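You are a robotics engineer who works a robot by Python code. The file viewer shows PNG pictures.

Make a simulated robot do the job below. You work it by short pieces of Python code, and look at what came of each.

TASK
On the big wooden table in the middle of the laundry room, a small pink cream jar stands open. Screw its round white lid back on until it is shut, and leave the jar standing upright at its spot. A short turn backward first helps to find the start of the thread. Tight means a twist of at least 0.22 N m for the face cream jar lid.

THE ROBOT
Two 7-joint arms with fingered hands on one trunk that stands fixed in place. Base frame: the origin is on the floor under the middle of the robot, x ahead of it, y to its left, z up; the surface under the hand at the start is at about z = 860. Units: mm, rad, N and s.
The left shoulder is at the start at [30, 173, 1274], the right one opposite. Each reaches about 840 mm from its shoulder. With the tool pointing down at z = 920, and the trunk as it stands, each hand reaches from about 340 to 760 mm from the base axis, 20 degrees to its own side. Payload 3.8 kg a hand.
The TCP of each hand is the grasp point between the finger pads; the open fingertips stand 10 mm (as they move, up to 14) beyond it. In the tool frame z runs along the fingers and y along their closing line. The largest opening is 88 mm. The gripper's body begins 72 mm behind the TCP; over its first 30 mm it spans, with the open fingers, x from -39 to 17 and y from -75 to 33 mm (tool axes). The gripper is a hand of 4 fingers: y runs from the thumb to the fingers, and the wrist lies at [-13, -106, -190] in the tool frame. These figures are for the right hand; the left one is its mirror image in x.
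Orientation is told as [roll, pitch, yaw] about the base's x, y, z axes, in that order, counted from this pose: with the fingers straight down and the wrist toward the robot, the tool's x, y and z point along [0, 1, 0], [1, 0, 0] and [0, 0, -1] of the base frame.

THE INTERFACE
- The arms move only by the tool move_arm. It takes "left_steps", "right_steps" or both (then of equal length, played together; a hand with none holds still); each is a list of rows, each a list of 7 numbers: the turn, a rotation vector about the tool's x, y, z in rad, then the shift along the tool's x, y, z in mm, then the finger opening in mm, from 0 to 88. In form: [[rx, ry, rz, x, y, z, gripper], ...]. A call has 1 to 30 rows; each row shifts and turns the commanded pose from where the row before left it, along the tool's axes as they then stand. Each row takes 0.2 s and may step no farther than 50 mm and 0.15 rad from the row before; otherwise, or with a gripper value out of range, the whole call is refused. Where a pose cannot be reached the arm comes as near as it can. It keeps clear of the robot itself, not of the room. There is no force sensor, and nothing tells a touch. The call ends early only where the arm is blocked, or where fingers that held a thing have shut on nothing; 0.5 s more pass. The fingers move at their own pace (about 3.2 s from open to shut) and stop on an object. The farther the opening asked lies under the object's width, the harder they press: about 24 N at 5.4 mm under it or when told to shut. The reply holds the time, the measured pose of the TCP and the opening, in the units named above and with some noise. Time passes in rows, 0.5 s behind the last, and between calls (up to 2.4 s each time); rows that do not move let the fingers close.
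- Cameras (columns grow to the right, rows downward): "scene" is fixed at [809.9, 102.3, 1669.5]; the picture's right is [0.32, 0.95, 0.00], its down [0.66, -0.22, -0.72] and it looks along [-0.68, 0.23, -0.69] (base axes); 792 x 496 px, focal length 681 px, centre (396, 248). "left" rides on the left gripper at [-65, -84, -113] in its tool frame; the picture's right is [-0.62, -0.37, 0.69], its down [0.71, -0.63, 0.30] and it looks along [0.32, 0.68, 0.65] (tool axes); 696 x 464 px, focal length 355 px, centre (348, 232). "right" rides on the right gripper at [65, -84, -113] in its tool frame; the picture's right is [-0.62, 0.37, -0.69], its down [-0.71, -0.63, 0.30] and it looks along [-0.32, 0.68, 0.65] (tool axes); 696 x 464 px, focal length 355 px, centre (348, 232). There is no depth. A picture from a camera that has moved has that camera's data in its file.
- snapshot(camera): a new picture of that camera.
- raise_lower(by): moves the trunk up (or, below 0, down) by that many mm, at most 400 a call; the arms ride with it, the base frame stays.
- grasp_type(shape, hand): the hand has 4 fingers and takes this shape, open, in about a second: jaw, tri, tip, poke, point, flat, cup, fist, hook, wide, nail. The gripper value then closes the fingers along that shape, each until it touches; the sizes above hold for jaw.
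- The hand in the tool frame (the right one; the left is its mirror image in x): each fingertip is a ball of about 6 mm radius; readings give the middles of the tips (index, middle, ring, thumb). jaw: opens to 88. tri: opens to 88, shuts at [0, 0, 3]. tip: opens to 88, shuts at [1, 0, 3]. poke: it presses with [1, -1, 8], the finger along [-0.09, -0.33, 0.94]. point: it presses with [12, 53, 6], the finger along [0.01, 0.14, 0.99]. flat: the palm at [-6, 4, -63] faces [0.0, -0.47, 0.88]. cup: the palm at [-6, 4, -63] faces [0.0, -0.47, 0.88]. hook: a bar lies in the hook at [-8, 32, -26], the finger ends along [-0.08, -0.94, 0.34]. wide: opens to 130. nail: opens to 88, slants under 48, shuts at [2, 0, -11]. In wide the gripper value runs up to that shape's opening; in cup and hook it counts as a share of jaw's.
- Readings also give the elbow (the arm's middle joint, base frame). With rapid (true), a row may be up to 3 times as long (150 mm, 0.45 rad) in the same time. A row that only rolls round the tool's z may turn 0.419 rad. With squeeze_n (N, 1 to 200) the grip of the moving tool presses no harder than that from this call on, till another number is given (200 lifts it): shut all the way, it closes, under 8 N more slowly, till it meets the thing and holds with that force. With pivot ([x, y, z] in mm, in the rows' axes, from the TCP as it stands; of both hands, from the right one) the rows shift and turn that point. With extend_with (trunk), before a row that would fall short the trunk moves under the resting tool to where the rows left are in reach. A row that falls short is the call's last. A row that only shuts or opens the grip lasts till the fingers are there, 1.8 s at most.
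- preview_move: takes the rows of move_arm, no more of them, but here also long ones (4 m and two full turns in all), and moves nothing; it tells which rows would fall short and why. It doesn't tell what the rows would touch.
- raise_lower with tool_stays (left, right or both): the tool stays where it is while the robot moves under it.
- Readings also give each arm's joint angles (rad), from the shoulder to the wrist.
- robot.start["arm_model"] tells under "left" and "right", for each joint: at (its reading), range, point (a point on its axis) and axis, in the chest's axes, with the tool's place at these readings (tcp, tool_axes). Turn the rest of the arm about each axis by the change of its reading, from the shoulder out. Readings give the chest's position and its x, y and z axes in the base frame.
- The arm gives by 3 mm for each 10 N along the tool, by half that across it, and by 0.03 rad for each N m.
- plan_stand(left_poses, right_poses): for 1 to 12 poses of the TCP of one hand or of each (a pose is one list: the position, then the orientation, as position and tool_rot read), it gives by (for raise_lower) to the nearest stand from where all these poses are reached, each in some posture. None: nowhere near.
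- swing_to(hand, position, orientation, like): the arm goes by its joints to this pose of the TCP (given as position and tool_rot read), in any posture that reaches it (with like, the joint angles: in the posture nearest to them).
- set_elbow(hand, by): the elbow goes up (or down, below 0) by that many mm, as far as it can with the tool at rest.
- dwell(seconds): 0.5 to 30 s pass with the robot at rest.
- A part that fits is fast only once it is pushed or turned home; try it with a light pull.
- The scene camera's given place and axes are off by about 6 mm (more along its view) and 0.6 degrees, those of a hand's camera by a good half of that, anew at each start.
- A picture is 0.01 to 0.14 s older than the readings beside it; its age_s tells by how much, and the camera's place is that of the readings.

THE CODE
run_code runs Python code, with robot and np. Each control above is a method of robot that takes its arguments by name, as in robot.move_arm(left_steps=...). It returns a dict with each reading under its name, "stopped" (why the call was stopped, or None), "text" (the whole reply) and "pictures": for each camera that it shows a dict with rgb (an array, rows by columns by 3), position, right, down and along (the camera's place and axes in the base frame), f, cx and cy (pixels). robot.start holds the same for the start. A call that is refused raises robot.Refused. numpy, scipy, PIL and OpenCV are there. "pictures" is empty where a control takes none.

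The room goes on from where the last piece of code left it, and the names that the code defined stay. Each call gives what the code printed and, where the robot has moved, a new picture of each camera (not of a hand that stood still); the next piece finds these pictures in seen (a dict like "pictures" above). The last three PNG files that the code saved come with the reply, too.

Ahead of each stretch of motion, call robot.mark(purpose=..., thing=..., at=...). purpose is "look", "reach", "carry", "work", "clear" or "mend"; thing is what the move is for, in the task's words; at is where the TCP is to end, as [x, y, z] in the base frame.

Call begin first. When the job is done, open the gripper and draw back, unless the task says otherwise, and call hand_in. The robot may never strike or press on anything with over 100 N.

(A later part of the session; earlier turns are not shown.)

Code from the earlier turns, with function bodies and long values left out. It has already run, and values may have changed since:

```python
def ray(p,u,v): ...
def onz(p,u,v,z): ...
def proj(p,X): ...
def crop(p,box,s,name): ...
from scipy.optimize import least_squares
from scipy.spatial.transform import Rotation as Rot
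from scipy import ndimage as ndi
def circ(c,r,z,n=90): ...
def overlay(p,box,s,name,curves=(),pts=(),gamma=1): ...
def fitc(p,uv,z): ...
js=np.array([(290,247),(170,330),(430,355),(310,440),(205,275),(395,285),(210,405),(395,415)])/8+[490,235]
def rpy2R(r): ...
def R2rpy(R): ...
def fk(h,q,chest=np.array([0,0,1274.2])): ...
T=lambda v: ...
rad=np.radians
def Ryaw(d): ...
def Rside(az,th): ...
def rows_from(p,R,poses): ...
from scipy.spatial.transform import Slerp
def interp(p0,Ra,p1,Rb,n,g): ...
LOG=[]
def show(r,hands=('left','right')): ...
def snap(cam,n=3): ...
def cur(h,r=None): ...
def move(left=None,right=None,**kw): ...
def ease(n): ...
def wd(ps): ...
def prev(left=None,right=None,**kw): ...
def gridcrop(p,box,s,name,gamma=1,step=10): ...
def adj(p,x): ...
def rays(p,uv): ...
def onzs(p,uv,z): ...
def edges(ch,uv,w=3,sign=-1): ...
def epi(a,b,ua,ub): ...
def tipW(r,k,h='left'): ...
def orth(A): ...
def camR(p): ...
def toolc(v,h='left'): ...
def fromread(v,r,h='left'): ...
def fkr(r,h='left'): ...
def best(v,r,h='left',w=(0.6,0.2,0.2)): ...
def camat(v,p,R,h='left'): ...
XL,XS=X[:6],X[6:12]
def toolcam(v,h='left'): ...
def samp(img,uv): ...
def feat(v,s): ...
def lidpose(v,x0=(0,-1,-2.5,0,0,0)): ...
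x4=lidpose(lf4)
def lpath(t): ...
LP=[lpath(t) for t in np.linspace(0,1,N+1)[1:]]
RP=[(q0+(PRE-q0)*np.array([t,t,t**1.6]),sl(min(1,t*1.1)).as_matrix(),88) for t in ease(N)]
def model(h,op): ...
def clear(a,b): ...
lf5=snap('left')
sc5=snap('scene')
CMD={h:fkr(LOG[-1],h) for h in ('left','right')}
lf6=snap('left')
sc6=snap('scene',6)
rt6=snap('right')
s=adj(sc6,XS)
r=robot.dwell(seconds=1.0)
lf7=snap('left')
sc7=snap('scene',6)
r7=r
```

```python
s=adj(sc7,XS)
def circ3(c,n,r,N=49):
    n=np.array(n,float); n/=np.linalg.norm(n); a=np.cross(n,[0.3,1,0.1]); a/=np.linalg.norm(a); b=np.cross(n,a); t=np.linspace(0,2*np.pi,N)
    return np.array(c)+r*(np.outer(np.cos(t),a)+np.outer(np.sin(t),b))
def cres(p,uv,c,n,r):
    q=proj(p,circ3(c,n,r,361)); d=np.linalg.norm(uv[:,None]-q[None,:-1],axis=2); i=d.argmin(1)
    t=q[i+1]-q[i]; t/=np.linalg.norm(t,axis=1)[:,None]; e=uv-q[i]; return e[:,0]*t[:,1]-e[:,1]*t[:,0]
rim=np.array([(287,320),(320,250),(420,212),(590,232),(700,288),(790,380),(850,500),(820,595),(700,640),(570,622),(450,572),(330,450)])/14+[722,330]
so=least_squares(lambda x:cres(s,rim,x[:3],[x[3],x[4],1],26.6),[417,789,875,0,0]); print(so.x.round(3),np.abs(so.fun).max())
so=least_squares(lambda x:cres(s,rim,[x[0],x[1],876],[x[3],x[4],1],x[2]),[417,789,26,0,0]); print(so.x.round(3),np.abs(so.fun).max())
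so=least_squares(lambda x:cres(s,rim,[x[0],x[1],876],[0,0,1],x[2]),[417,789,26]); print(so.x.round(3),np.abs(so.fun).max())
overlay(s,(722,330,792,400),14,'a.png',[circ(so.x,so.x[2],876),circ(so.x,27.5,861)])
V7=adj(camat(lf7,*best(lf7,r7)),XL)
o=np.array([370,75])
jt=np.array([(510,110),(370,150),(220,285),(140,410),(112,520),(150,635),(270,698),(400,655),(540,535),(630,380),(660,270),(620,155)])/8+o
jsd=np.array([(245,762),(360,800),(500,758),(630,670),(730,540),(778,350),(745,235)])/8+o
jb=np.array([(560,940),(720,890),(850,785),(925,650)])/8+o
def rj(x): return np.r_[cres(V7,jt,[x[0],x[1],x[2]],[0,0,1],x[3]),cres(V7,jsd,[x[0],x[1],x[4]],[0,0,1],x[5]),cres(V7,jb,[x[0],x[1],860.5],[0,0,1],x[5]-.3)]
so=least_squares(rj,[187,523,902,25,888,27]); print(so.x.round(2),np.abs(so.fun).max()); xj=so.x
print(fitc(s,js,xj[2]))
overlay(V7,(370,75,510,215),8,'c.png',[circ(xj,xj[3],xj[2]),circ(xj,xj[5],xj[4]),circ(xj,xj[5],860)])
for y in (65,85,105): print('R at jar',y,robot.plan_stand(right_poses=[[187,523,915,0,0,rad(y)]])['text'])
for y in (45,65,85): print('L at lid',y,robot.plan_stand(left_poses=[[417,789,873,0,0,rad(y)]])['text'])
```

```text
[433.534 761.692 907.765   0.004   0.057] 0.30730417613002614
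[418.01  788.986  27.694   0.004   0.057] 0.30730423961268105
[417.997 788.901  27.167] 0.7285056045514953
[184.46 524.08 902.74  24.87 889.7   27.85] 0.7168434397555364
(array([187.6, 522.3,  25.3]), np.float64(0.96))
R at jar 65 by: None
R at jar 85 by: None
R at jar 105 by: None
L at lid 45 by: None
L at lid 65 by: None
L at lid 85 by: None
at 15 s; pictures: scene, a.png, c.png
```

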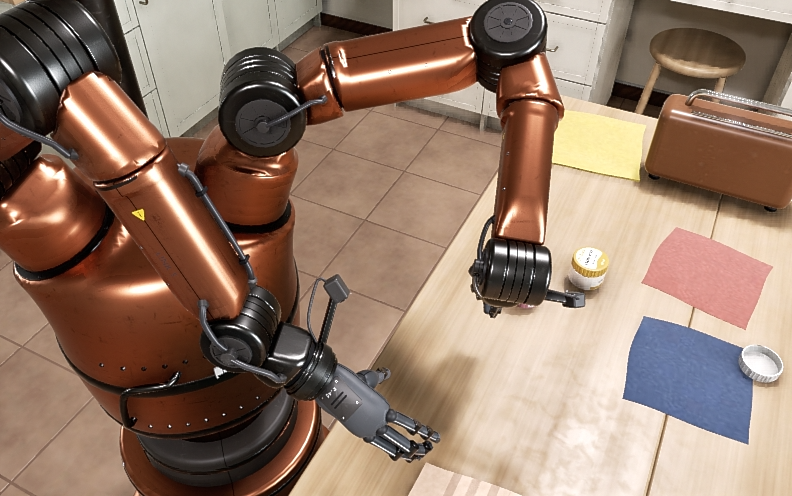

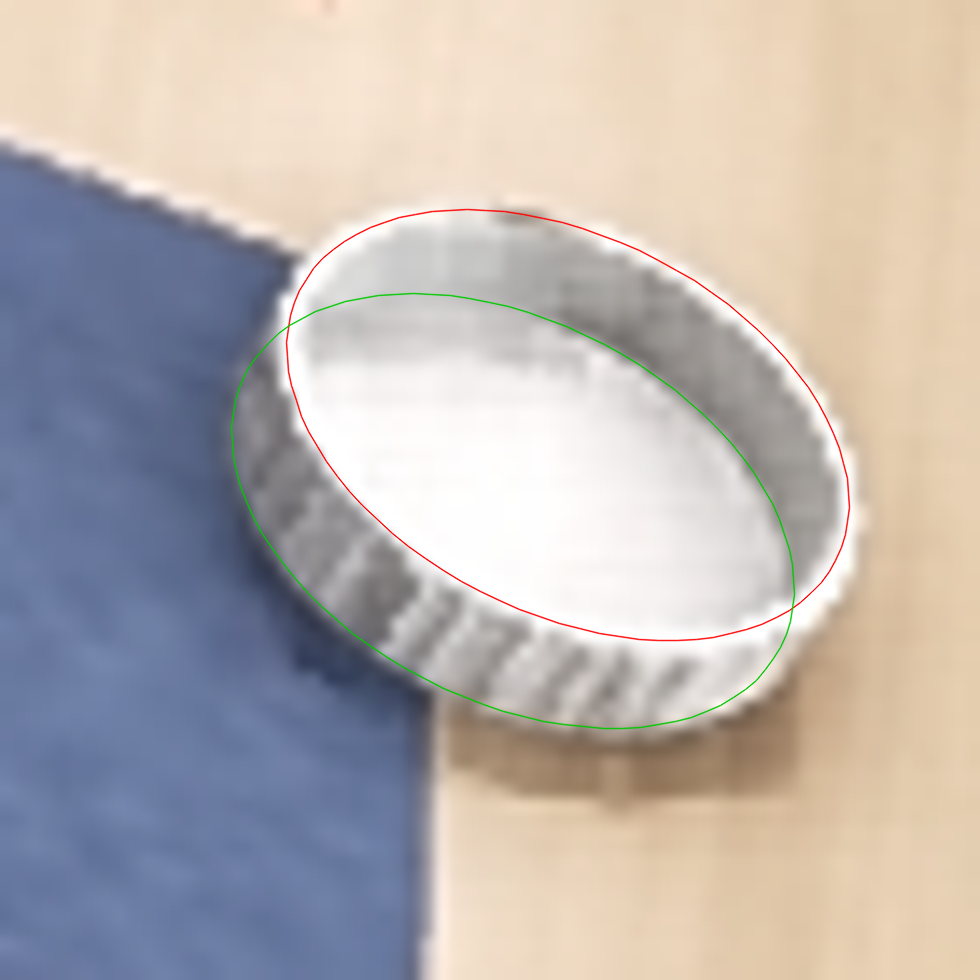

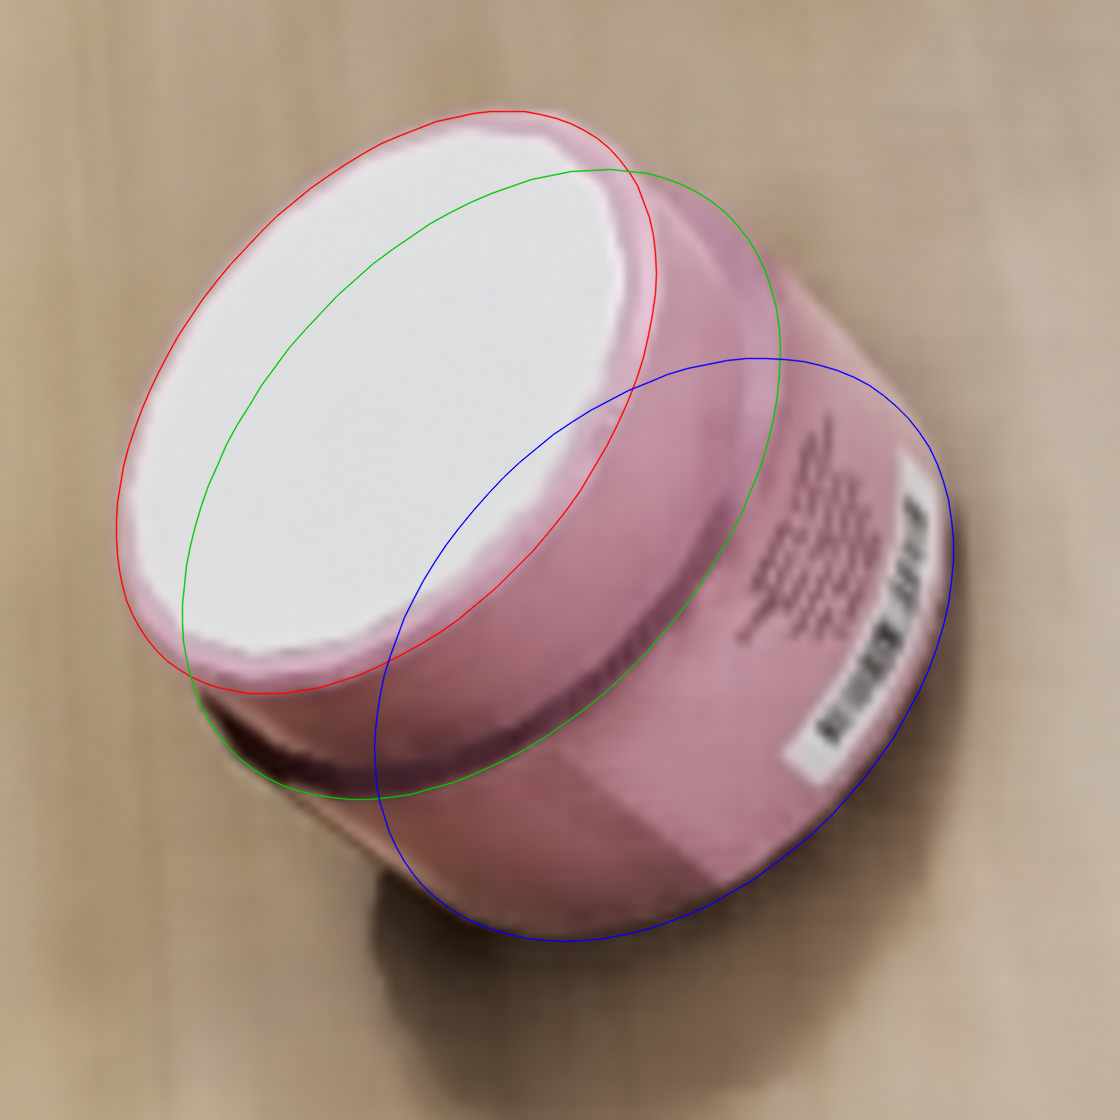

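```python
JAR=xj[:2].copy()
CMD={h:fkr(LOG[-1],h) for h in ('left','right')}
def Rt(yaw,ax=0,ay=0): return Ryaw(yaw)@Rot.from_rotvec([rad(ax),0,0]).as_matrix()@Rot.from_rotvec([0,rad(ay),0]).as_matrix()
L2=np.array([417,789.]); ud=(L2-[30,173]); ud/=np.linalg.norm(ud); print(np.degrees(np.arctan2(ud[1],ud[0])))
print(Rt(65,-20)[:,2])
for ax,ay,yaw,back in [(0,0,65,0),(0,0,65,20),(0,0,65,30),(0,0,65,40),(0,0,65,60),(-5,0,65,0),(-10,0,65,0),(-15,0,65,0),(-20,0,65,0)]:
    Q=Rt(yaw,ax,ay); t=np.r_[L2-ud*back,873]
    ps=interp(*CMD['left'],t+[0,0,40],Q,12,70)+[(t,Q,70)]
    print(ax,ay,back,wd(ps)[-1],robot.preview_move(left_steps=rows_from(*CMD['left'],ps))['text'].split('\n')[0][:200])
```

```text
57.86104097793522
[ 0.14454396  0.30997552 -0.93969262]
0 0 0 634 left hand would fall short: row 13 (row 13: the arm is stretched; short by 40.0 mm and 0.0 rad; the last pose is in reach with the trunk moved by -50.0 mm; with extend_with the robot looks for a place
0 0 20 615 every row is in reach
0 0 30 605 every row is in reach
0 0 40 595 every row is in reach
0 0 60 576 every row is in reach
-5 0 0 621 every row is in reach
-10 0 0 609 every row is in reach
-15 0 0 599 every row is in reach
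-20 0 0 590 every row is in reach
at 15 s; pictures: scene
```

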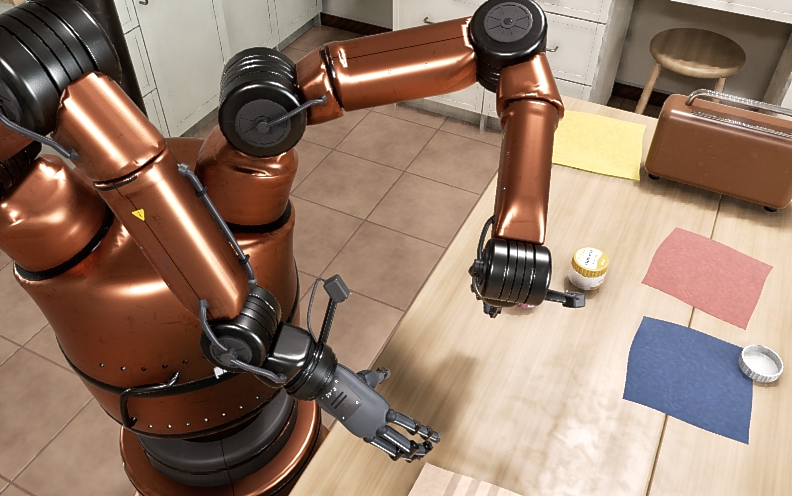

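```python
robot.mark(purpose='mend',thing='round white lid',at=[412,778,875])
r=robot.grasp_type(shape='poke',hand='left'); show(r,['left'])
Q=Rt(65,-15)
p0,Ra=CMD['left']; p1=np.array([412,778,903.]); sl=Slerp([0,1],Rot.from_matrix([Ra,Q]))
g=float(np.clip(r['left_opening'],0,88))
ps=[(p0+(p1-p0)*np.array([t,t,t**3]),sl(t).as_matrix(),g) for t in ease(16)]
print(wd(ps),g); prev(left=ps+[((412,778,875),Q,g),((380,690,875),Q,g)])
```

```text
t 16.9 stopped None chest [-0.2, 0.6, 1194.2]
left [261.0, 428.0, 941.0] [  0.    -0.23 164.9 ] 0.1 [[-1.6, 1.9, 3.6], [8.4, -2.6, -34.1], [21.2, -6.2, -44.0], [-9.5, 0.3, -31.4]] q [-1.74, -0.967, -2.039, 1.988, 1.794, -1.735, 0.202] elbow [108.8, 480.6, 1260.3]
[404, 411, 418, 426, 434, 443, 452, 462, 474, 487, 502, 518, 535, 551, 567, 580] 0.1
every row is in reach
left fingertips at the last pose, as now bent (base frame): [[383.0, 691.0, 873.0], [368.0, 682.0, 908.0], [354.0, 683.0, 916.0], [386.0, 678.0, 905.0]]
at 17 s; pictures: scene
```

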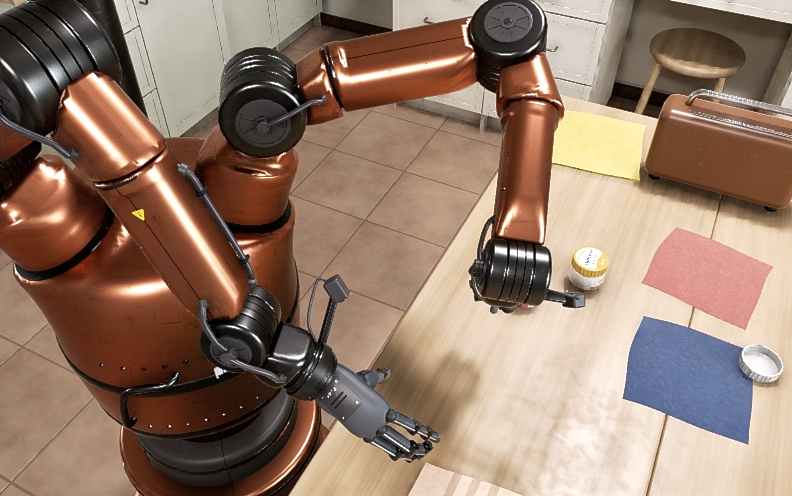

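```python
ps=[(a,b,0) for a,b,c in ps]
r=move(left=ps); r8=r
lf8=snap('left'); sc8=snap('scene'); print(CMD['left'][0],fkr(r)[0])
V8=adj(camat(lf8,*best(lf8,r8)),XL)
overlay(V8,(300,220,520,420),5,'a.png',[circ3((418,789,876),(0,0.05,1),27.5),circ3((418,788,861),(0,0.05,1),27.5)])
```

```text
t 20.7 stopped None chest [0.5, -0.0, 1194.1]
left [412.3, 777.0, 903.8] [  0.23 -14.9   64.97] 0.1 [[-1.2, 0.9, 3.3], [8.0, -2.3, -40.6], [21.2, -5.4, -45.3], [-4.4, -1.9, -33.8]] q [-1.756, -1.199, -2.229, 1.0, 0.878, -0.565, -1.724] elbow [111.6, 487.1, 1185.6]
[412. 778. 903.] [411.88329869 776.78314465 903.13460284]
at 21 s; pictures: scene, left, a.png
```

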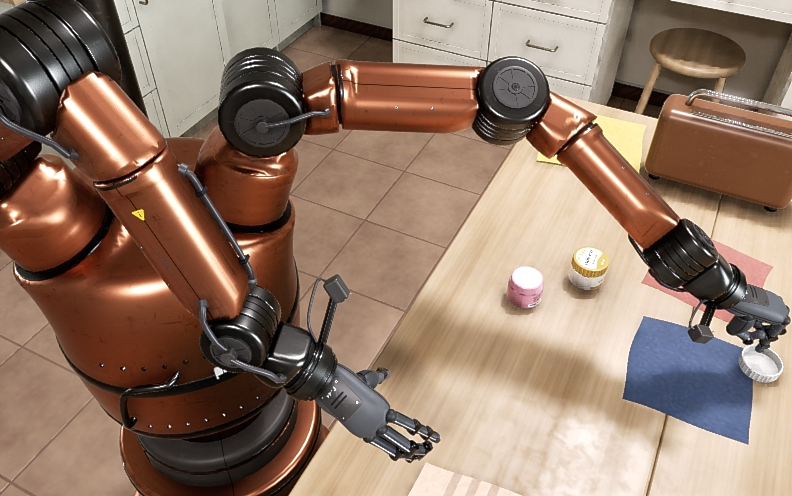

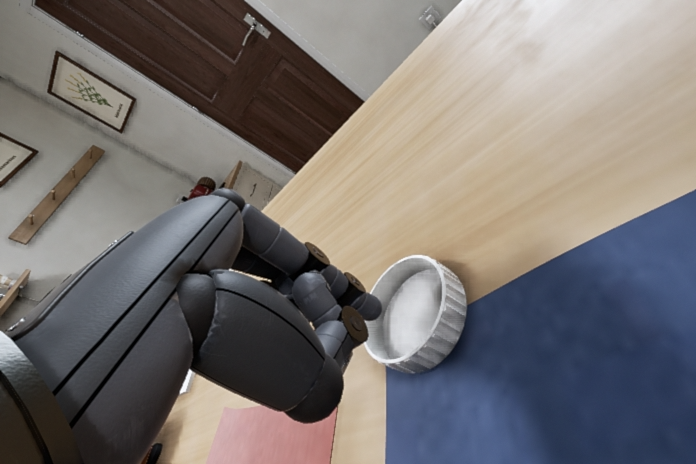

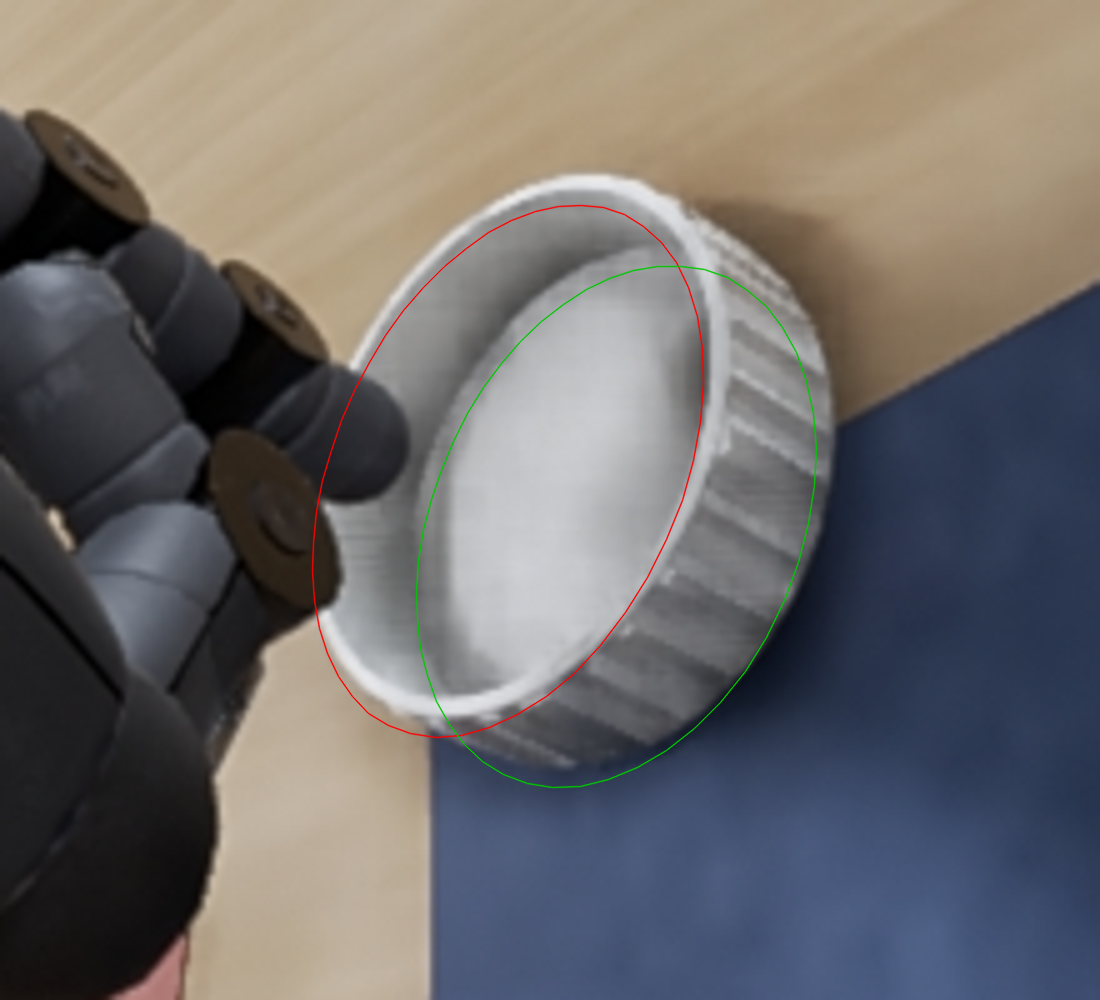

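```python
o=np.array([300,220])
e1=np.array([(590,172),(500,200),(420,272),(365,345),(690,215),(727,330),(722,450),(670,575),(560,690),(450,716),(380,695),(330,635)])/5+o
e2=np.array([(800,305),(835,420),(822,535),(770,640),(690,725),(580,768)])/5+o
def f(x):
    n=np.array([x[3],x[4],1]); n/=np.linalg.norm(n)
    return np.r_[cres(V8,e1,x[:3],n,27.8),cres(V8,e2,x[:3]-n*x[5],n,27.8)]
so=least_squares(f,[420,789,876,0,0,15]); print(so.x.round(3),np.abs(so.fun).max())
p,R=best(lf8,r8); tw8=p+R@np.array(r8['left_fingertips'][0]); print(tw8,(proj(V8,tw8)-o)*5)
```

```text
[420.914 786.493 877.958   0.006   0.01   14.511] 0.9691117214669069
[413.62690891 777.80808986 900.02183625] [342.016926   448.23305418]
at 21 s; pictures: none, as the robot has not moved
```

```python
robot.mark(purpose='mend',thing='round white lid',at=[392,700,915])
Q=Rt(65,-15)
a=np.array([417.,778,877]); b=np.array([390.,683,877])
ps=[((415,780,893),Q,0),((417,781,883),Q,0),(a,Q,0)]+[(a+(b-a)*t,Q,0) for t in ease(11)]
ps+=[((391,687,882),Q,0),((392,692,895),Rt(65,-11),0),((392,697,908),Rt(65,-5),0),((392,700,915),Rt(65,0),0)]
if prev(left=ps):
    r=move(left=ps); r9=r
    lf9=snap('left'); sc9=snap('scene')
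```

```text
every row is in reach
left fingertips at the last pose, as now bent (base frame): [[394.0, 699.0, 912.0], [384.0, 700.0, 955.0], [370.0, 703.0, 961.0], [396.0, 696.0, 949.0]]
t 24.7 stopped None chest [0.8, 0.1, 1193.7]
left [393.4, 698.6, 914.7] [ 0.23  0.17 65.15] 0.1 [[-1.2, 0.9, 3.3], [8.0, -2.3, -40.6], [21.2, -5.4, -45.3], [-4.4, -1.9, -33.8]] q [-1.669, -1.073, -2.131, 1.281, 1.21, -0.775, -1.908] elbow [90.1, 492.6, 1224.3]
at 25 s; pictures: scene, left
```

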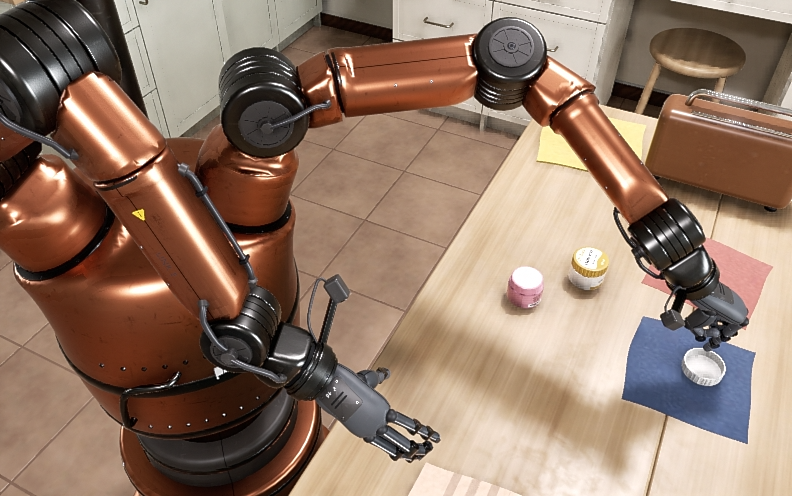

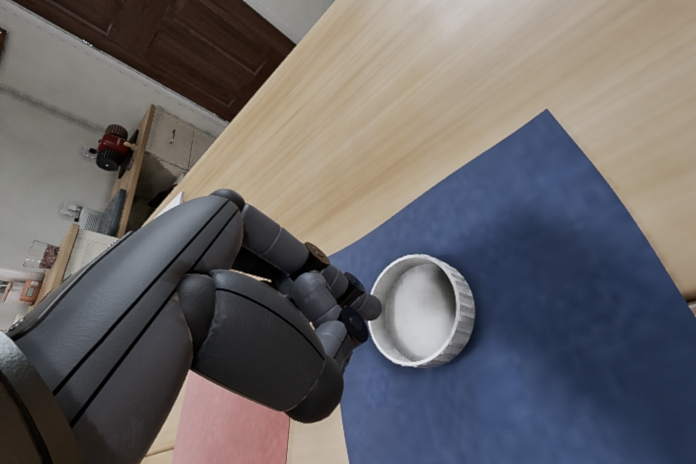

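```python
robot.mark(purpose='mend',thing='round white lid',at=[400,701,874])
r=robot.grasp_type(shape='jaw',hand='left'); show(r,['left']); r9=r
lf9=snap('left'); V9=adj(camat(lf9,*best(lf9,r9)),XL)
def fitcup(V,c,n,rad_=27.8,H=14.7,ws=(6,3,2),name=None,box=None):
    """c,n: middle of the end that faces the camera, and its outward normal"""
    img=V['rgb'][...,2].astype(float); c=np.array(c,float); n=np.array(n,float)
    dark=ndi.binary_dilation(ndi.binary_opening((V['rgb'].max(2)<105)&(V['rgb'][...,2]-V['rgb'][...,0]<18),iterations=3),iterations=2).astype(float)
    for w in ws:
        n/=np.linalg.norm(n); C=circ3(c,n,rad_,97)[:-1]; rd=(C-c)/rad_; vw=V['position']-C; vw/=np.linalg.norm(vw,axis=1)[:,None]; fa=np.sum(rd*vw,1)
        e1,s1=edges(img,proj(V,C),w); e2,s2=edges(img,proj(V,C-n*H),w)
        k1=(s1>8)&(samp(dark,proj(V,c+(C-c)*.9))<.1)&((fa<0)|(w<=2)); k2=(s2>6)&(fa>0.08)&(samp(dark,proj(V,C-n*H*.8))<.1)
        a=np.cross(n,[.3,1,.1]); a/=np.linalg.norm(a); b=np.cross(n,a)
        def f(x):
            m=n+a*x[3]+b*x[4]; m/=np.linalg.norm(m); return np.r_[cres(V,e1[k1],x[:3],m,rad_),cres(V,e2[k2],x[:3]-m*H,m,rad_)]
        so=least_squares(f,[*c,0,0],loss='cauchy',f_scale=0.5,x_scale=[1,1,1,.03,.03]); c=so.x[:3]; n=n+a*so.x[3]+b*so.x[4]
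    n/=np.linalg.norm(n); print('cup',c.round(2),n.round(3),'n',k1.sum(),k2.sum(),'med',np.median(np.abs(so.fun)).round(2))
    if name:
        u=proj(V,c).astype(int); overlay(V,box or (u[0]-110,u[1]-100,u[0]+110,u[1]+100),5,name,[circ3(c,n,rad_),circ3(c-n*H,n,rad_)],gamma=.8)
    return c,n
c9,n9=fitcup(V9,onz(V9,413,310,878),(0,0,1),name='a.png')
print(CMD['left'][0],fkr(r9)[0],best(lf9,r9)[0])
```

```text
t 25.6 stopped None chest [0.7, 0.1, 1193.7]
left [392.9, 698.8, 914.4] [ 0.23  0.11 65.15] 80.7 [[-3.9, 44.2, 4.2], [9.1, 46.8, 3.1], [22.9, 43.3, 1.0], [-0.2, -48.2, 1.9]] q [-1.669, -1.073, -2.133, 1.283, 1.206, -0.775, -1.906] elbow [87.2, 489.0, 1221.8]
cup [399.84 703.5  879.52] [0.001 0.002 1.   ] n 84 25 med 0.1
[392. 700. 915.] [393.04619922 698.71890625 914.73994874] [393.0332193  698.67067603 914.2063177 ]
at 26 s; pictures: scene, left, a.png
```

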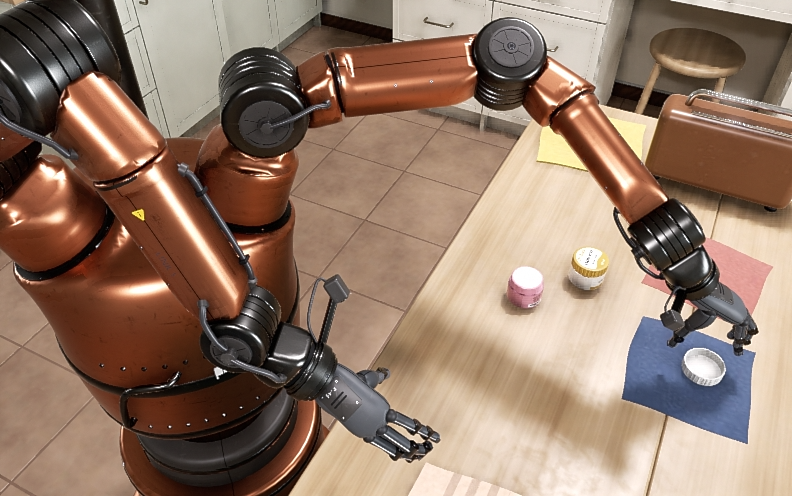

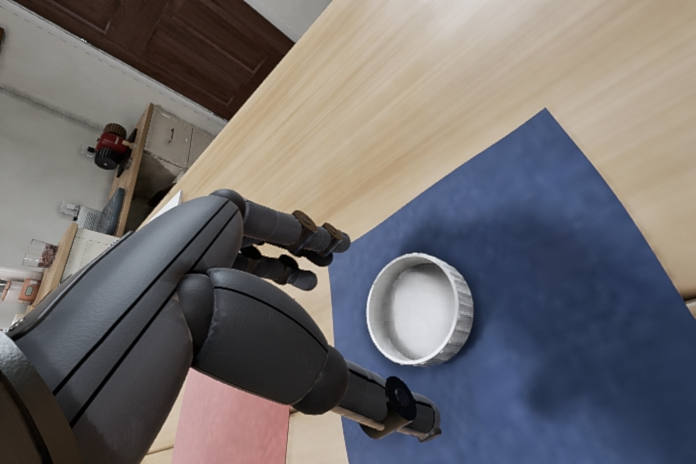

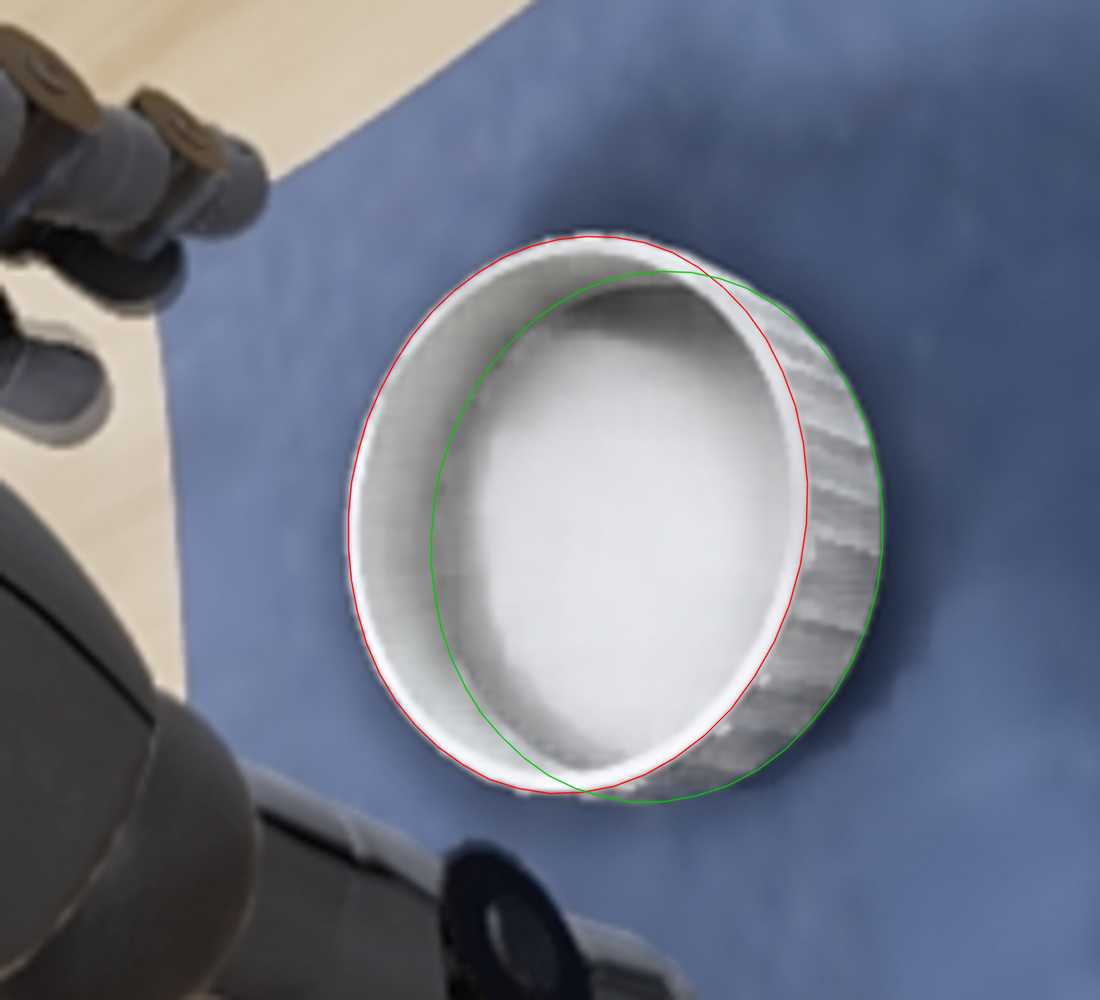

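```python
Q=Ryaw(65); t=np.array([403.7,703.1,874.5])
ps=[((397,701.5,908),Q,74),((402,702.7,897),Q,68),(t+[0,0,11],Q,64),(t+[0,0,3],Q,64),(t,Q,64),(t,Q,0)]
r=move(left=ps,squeeze_n=5); r10=r
lf10=snap('left'); print(fkr(r)[0])
c10,n10=fitcup(toolcam(lf10),(5.5,0,-4.5),(0,0,-1),name='a.png')
```

```text
t 30.6 stopped None chest [0.7, 0.1, 1193.7]
left [404.3, 702.5, 875.5] [ 0.29  0.06 65.32] 51.2 [[-5.8, 27.3, 3.4], [8.8, 28.4, 3.0], [22.5, 25.2, 0.2], [-0.6, -36.4, 2.5]] q [-1.726, -1.178, -2.162, 1.168, 1.157, -0.747, -1.911] elbow [107.9, 489.3, 1193.5]
[405.02712456 701.44152642 874.69709779]
cup [ 5.74 -4.11 -4.57] [-0.006 -0.003 -1.   ] n 37 17 med 0.11
at 31 s; pictures: scene, left, a.png
```

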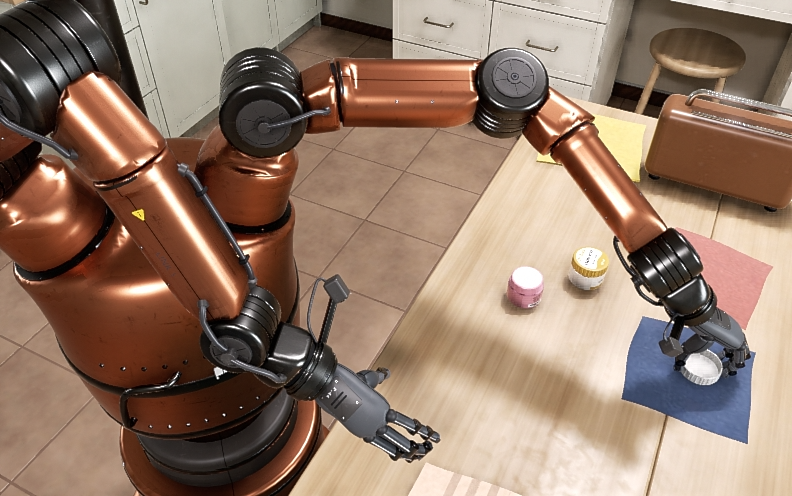

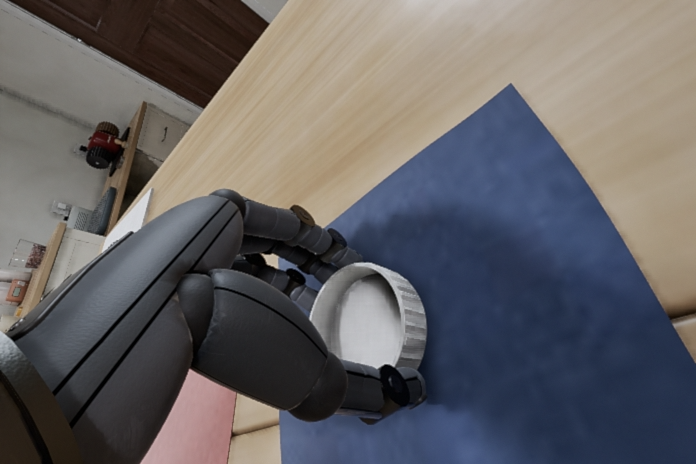

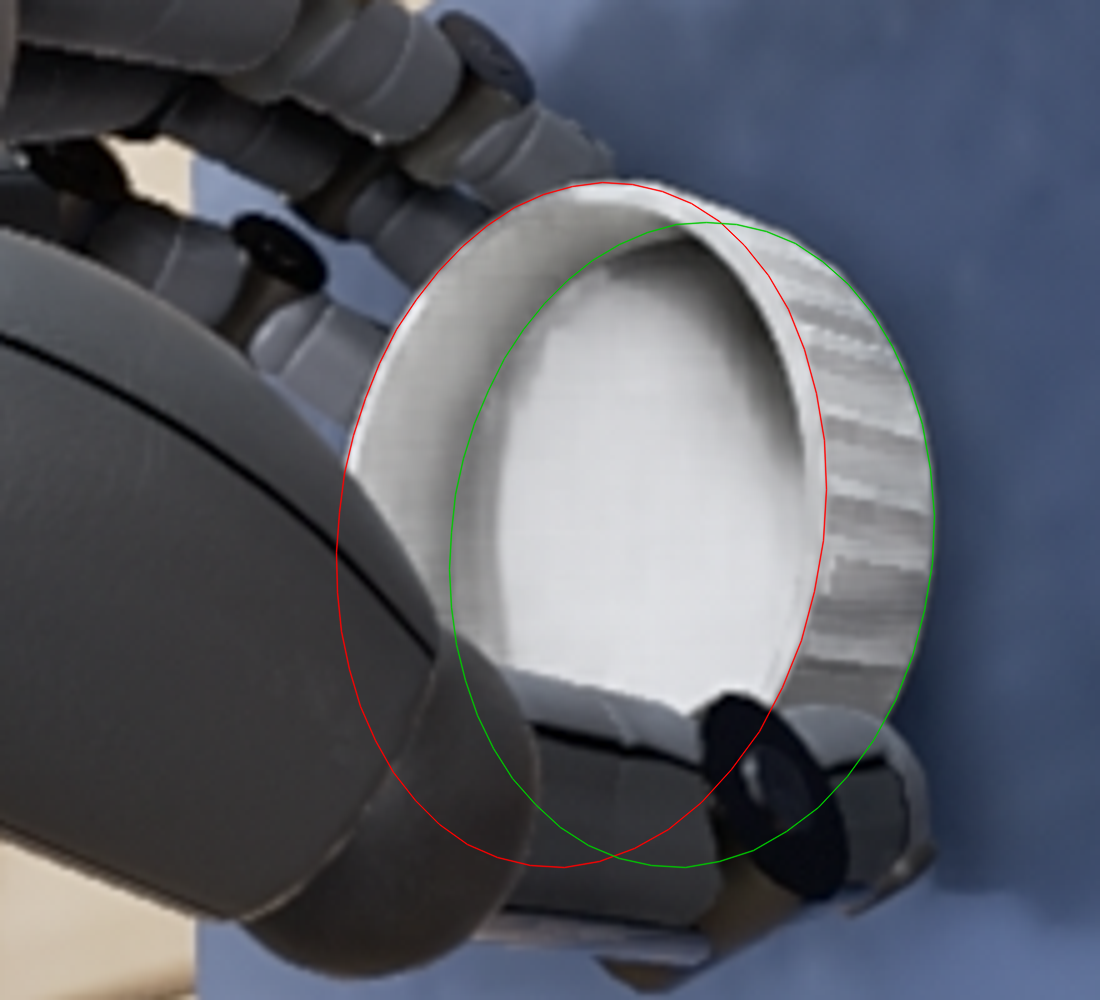

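```python
robot.mark(purpose='mend',thing='round white lid',at=[410,400,945])
t=CMD['left'][0].copy()
ps=[(t+[0,0,2],Q,0),(t+[0,0,5],Q,0),(t+[0,-2,9],Q,0),(t+[0,-6,12],Q,0),(t+[0,-12,14],Q,0),(t+[0,-20,16],Q,0),(t+[0,-28,17],Q,0),(t+[0,-35,18],Q,0)]
r=move(left=ps); r11=r
lf11=snap('left'); print(fkr(r)[0])
c11,n11=fitcup(toolcam(lf11),c10,n10,name='a.png')
```

```text
t 32.6 stopped None chest [0.7, -0.0, 1193.7]
left [401.7, 669.0, 892.8] [ 0.23 -0.06 65.32] 51.0 [[-4.9, 26.3, 3.3], [8.8, 28.4, 3.0], [22.5, 25.2, 0.2], [1.1, -36.0, 3.6]] q [-1.686, -1.105, -2.143, 1.363, 1.087, -0.815, -1.759] elbow [93.0, 489.6, 1213.9]
[404.18377577 668.4202496  892.31648115]
cup [ 5.99 -4.85 -5.29] [-0.015  0.007 -1.   ] n 38 24 med 0.12
at 33 s; pictures: scene, left, a.png
```

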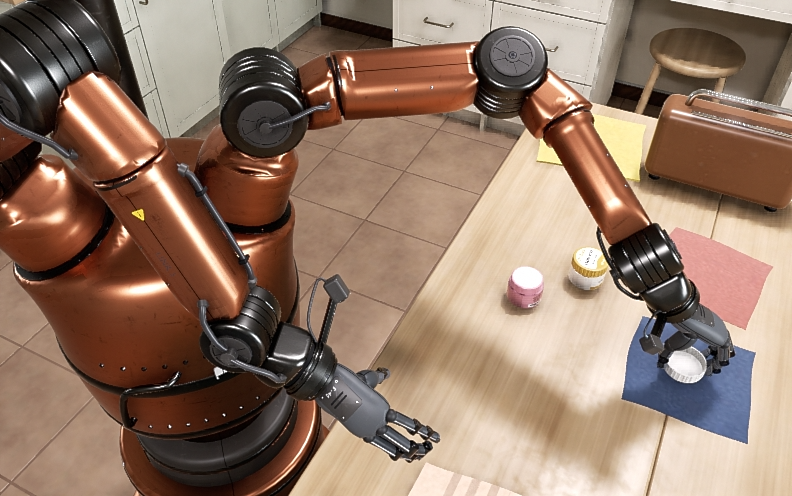

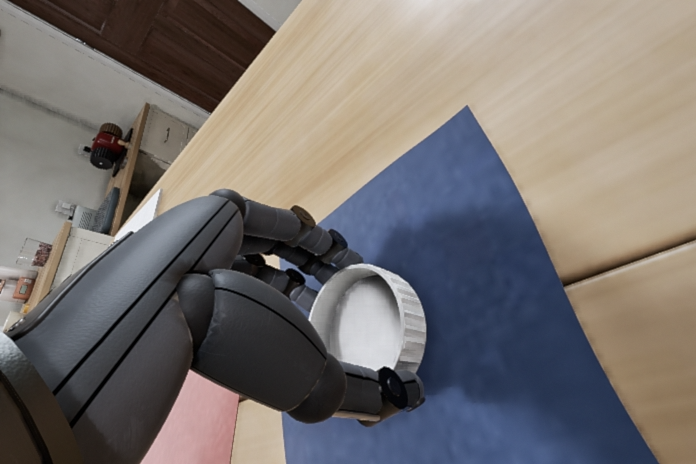

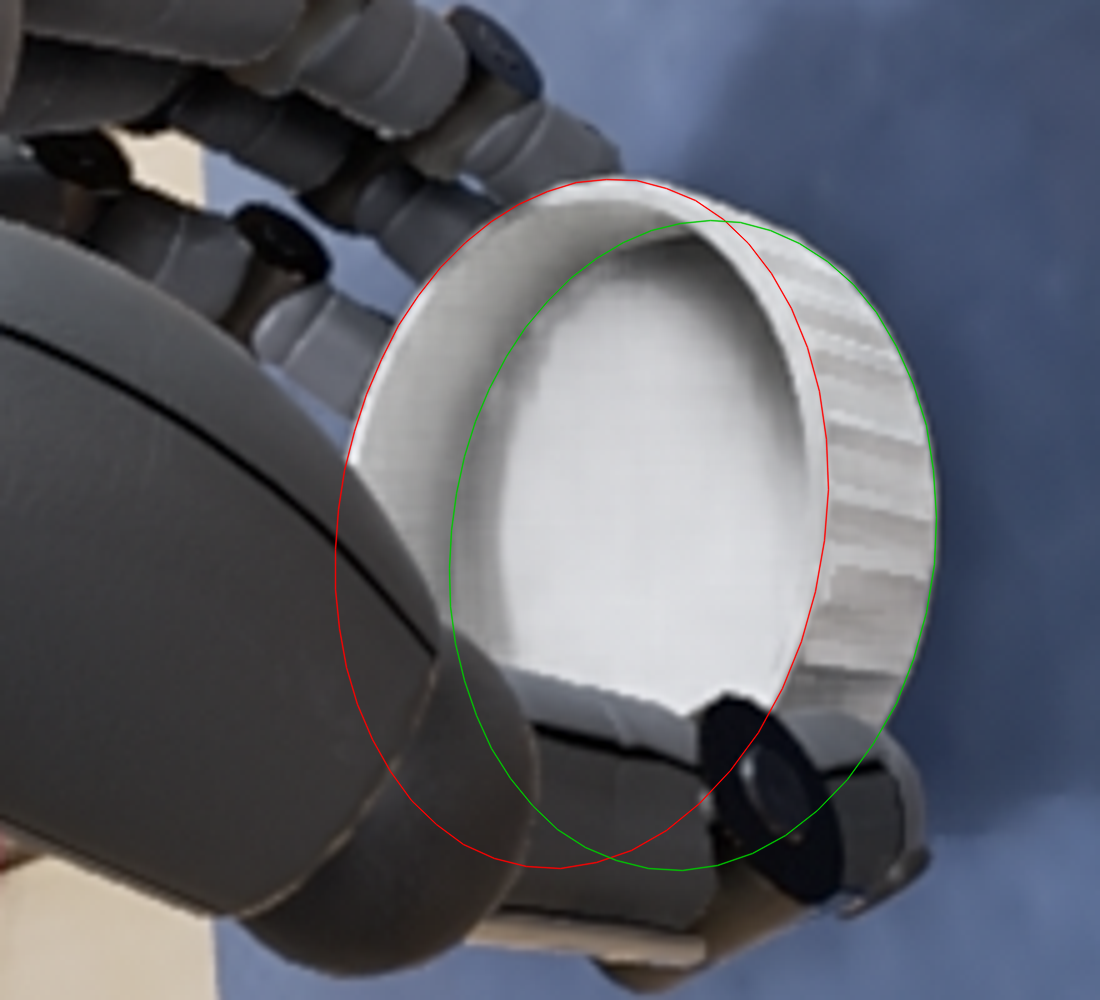

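```python
def handposes(H,az):
    QRh=Rside(az,0); QLh=Rt(az,90)@Rot.from_rotvec([0,0,rad(-10)]).as_matrix()
    pL=H-QLh@np.array([6,-4.5,2.3]); pR=H-QRh@np.array([-5.7,-3.5,2.8]); return pL,QLh,pR,QRh
H=np.array([420,360,945.])
pLh,QLh,pRh,QRh=handposes(H,100)
print(QLh.round(2),np.degrees(np.arctan2(QRh[:,1]@QLh[:,0],QRh[:,1]@QLh[:,1])),clear((pLh,QLh,54),(pRh,QRh,54)),clear((pLh,QLh,54),(pRh,QRh,72)))
N=18
p0,Ra=CMD['left']; sl=Slerp([0,1],Rot.from_matrix([Ra,QLh]))
LP=[(p0+(pLh-p0)*np.array([t,t,1-(1-t)**1.7]),sl(t).as_matrix(),0) for t in ease(N)]
q0,Rb=CMD['right']; sr=Slerp([0,1],Rot.from_matrix([Rb,QRh])); pre=pRh-QRh[:,2]*32
RP=[(q0+(pre-q0)*t,sr(t).as_matrix(),76) for t in ease(N)]
print([clear(a,b) for a,b in zip(LP,RP)])
A,ra=model('left',54); print([int(((a[0]+A@a[1].T)[:,2]-ra).min()) for a in LP])
ok=prev(left=LP+[LP[-1]]*2,right=RP+[(pRh-QRh[:,2]*15,QRh,72),(pRh,QRh,72)])
```

```text
[[-0.97 -0.17  0.17]
 [-0.17 -0.03 -0.98]
 [ 0.17 -0.98 -0.  ]] -100.0 (15, 887) (23, 887)
[(256, 970), (251, 968), (246, 965), (241, 962), (237, 959), (234, 955), (231, 952), (209, 948), (184, 944), (160, 941), (137, 937), (115, 934), (96, 931), (78, 923), (63, 912), (51, 902), (42, 894), (37, 887)]
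[883, 884, 885, 886, 887, 888, 889, 890, 891, 893, 892, 892, 891, 889, 887, 885, 884, 883]
every row is in reach
left fingertips at the last pose, as now bent (base frame): [[426.0, 360.0, 913.0], [412.0, 357.0, 913.0], [399.0, 358.0, 919.0], [431.0, 361.0, 975.0]]
right fingertips at the last pose, as now bent (base frame): [[472.0, 368.0, 955.0], [473.0, 369.0, 941.0], [473.0, 366.0, 927.0], [375.0, 350.0, 950.0]]
at 33 s; pictures: scene
```

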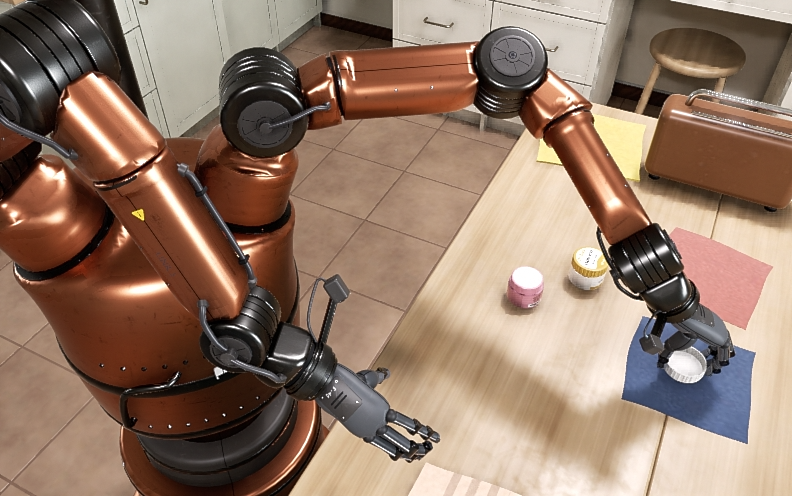

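```python
robot.mark(purpose='mend',thing='round white lid',at=[float(v) for v in pLh])
r=move(left=LP,right=RP); r12=r
lf12=snap('left'); rt12=snap('right'); sc12=snap('scene')
for h,v in (('left',lf12),('right',rt12)): print(h,CMD[h][0].round(1),fkr(r,h)[0].round(1),toolc(v,h)[0].round(1))
c12,n12=fitcup(toolcam(lf12),c11,n11,name='a.png')
```

```text
t 36.6 stopped None chest [0.7, 0.1, 1194.0]
left [425.2, 361.7, 939.1] [  90.24   79.87 -169.88] 50.5 [[-4.9, 26.3, 3.3], [8.8, 28.4, 3.0], [22.5, 25.2, 0.2], [0.4, -35.5, 3.5]] q [-1.756, -1.377, -1.904, 1.23, 2.456, -1.459, -1.648] elbow [123.2, 477.6, 1137.7]
right [430.7, 325.6, 949.6] [89.73 -0.06  9.97] 76.8 [[5.7, 44.0, 4.0], [-8.3, 44.1, 3.7], [-23.3, 44.1, -0.1], [0.3, -45.3, 3.0]] q [-0.513, 1.604, 0.007, 1.464, -0.574, -1.19, 1.44] elbow [309.6, -6.8, 1205.9]
left [424.7 363.2 939.5] [425.7 362.5 939.8] [426.1 362.1 939.8]
right [429.5 326.3 950.7] [430.1 325.1 950.4] [430.  324.5 950. ]
cup [ 6.13 -4.86 -5.04] [-0.013  0.007 -1.   ] n 31 24 med 0.15
at 37 s; pictures: scene, right, left, a.png
```

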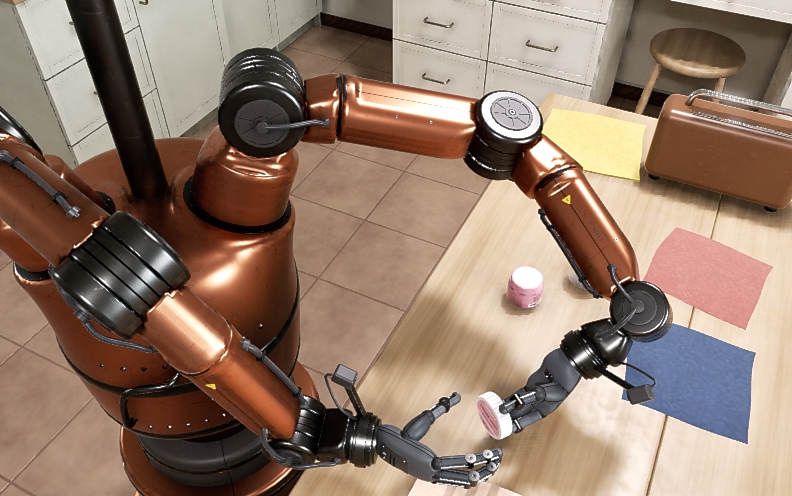

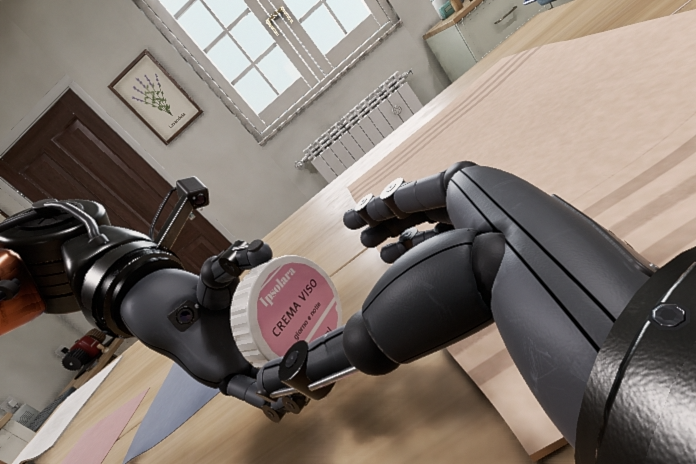

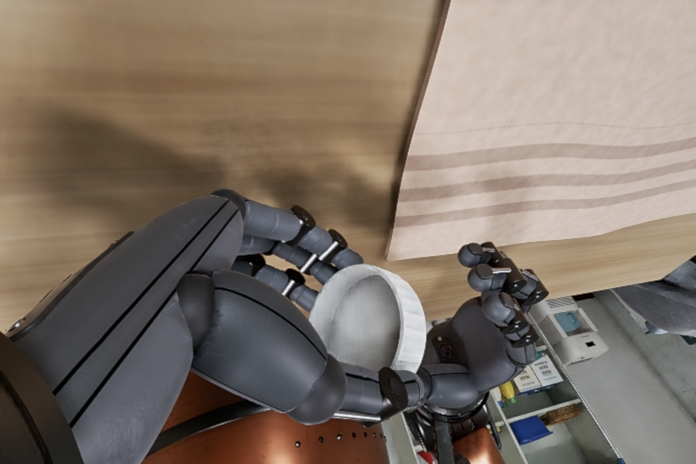

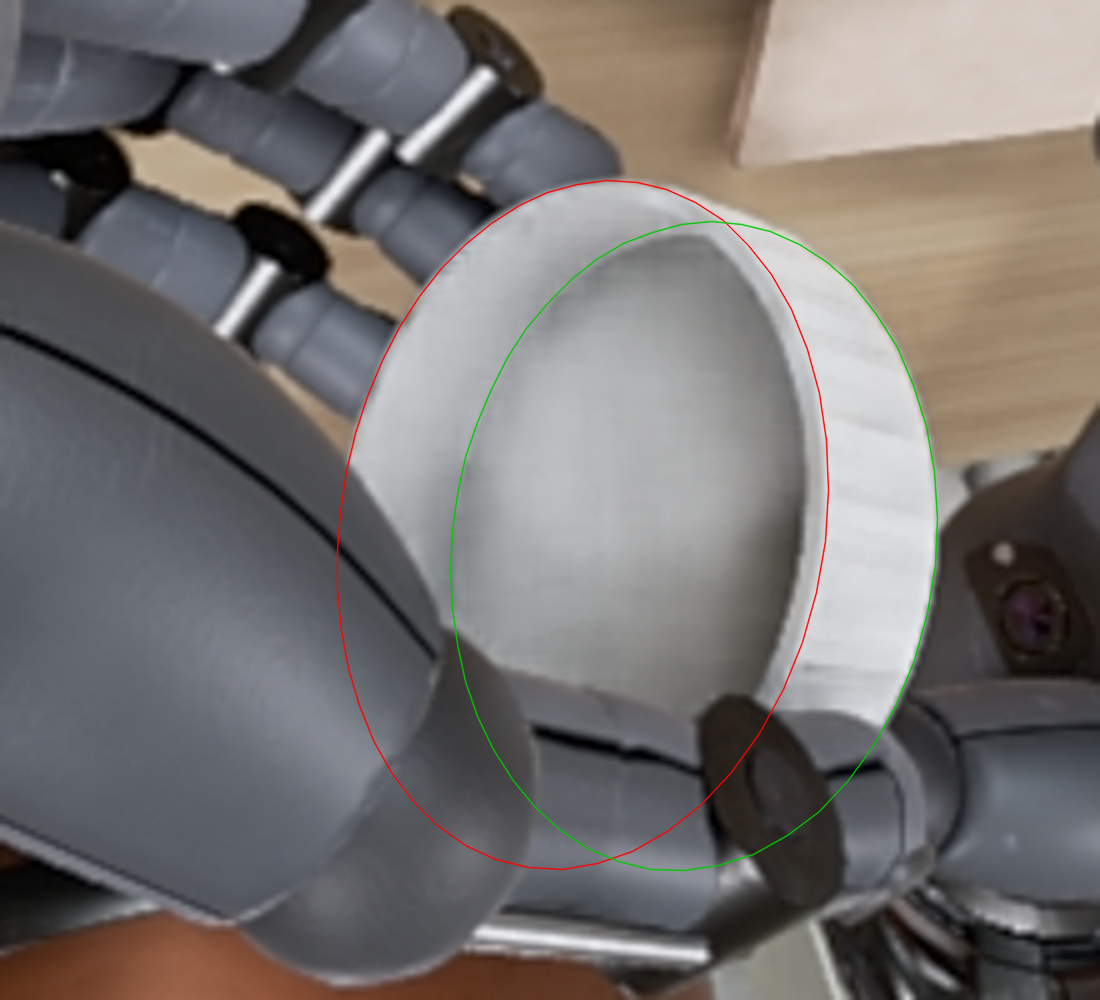

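```python
pL_,RL_=best(lf12,r12,'left'); pR_,RR_=best(rt12,r12,'right')
VL=adj(camat(lf12,pL_,RL_),XL)
tr=[pR_+RR_@np.array(t) for t in r12['right_fingertips']]; tl=[pL_+RL_@np.array(t) for t in r12['left_fingertips']]
overlay(VL,(380,230,560,420),6,'a.png',pts=tr,gamma=.6)
XR=np.zeros(6); VR=adj(camat(rt12,pR_,RR_,'right'),XR)
cw=pL_+RL_@c12; nw=RL_@n12
overlay(VR,(200,180,440,420),5,'b.png',[circ3(cw,nw,27.8),circ3(cw-nw*14.7,nw,27.8)],pts=tr+tl,gamma=.6)
print('lid middle in right tool',RR_.T@(cw-nw*7.35-pR_),RR_.T@nw)
```

```text
lid middle in right tool [-4.44745888 -3.23282036 35.10689012] [-0.00514785  0.01460525  0.99988009]
at 37 s; pictures: a.png, b.png
```

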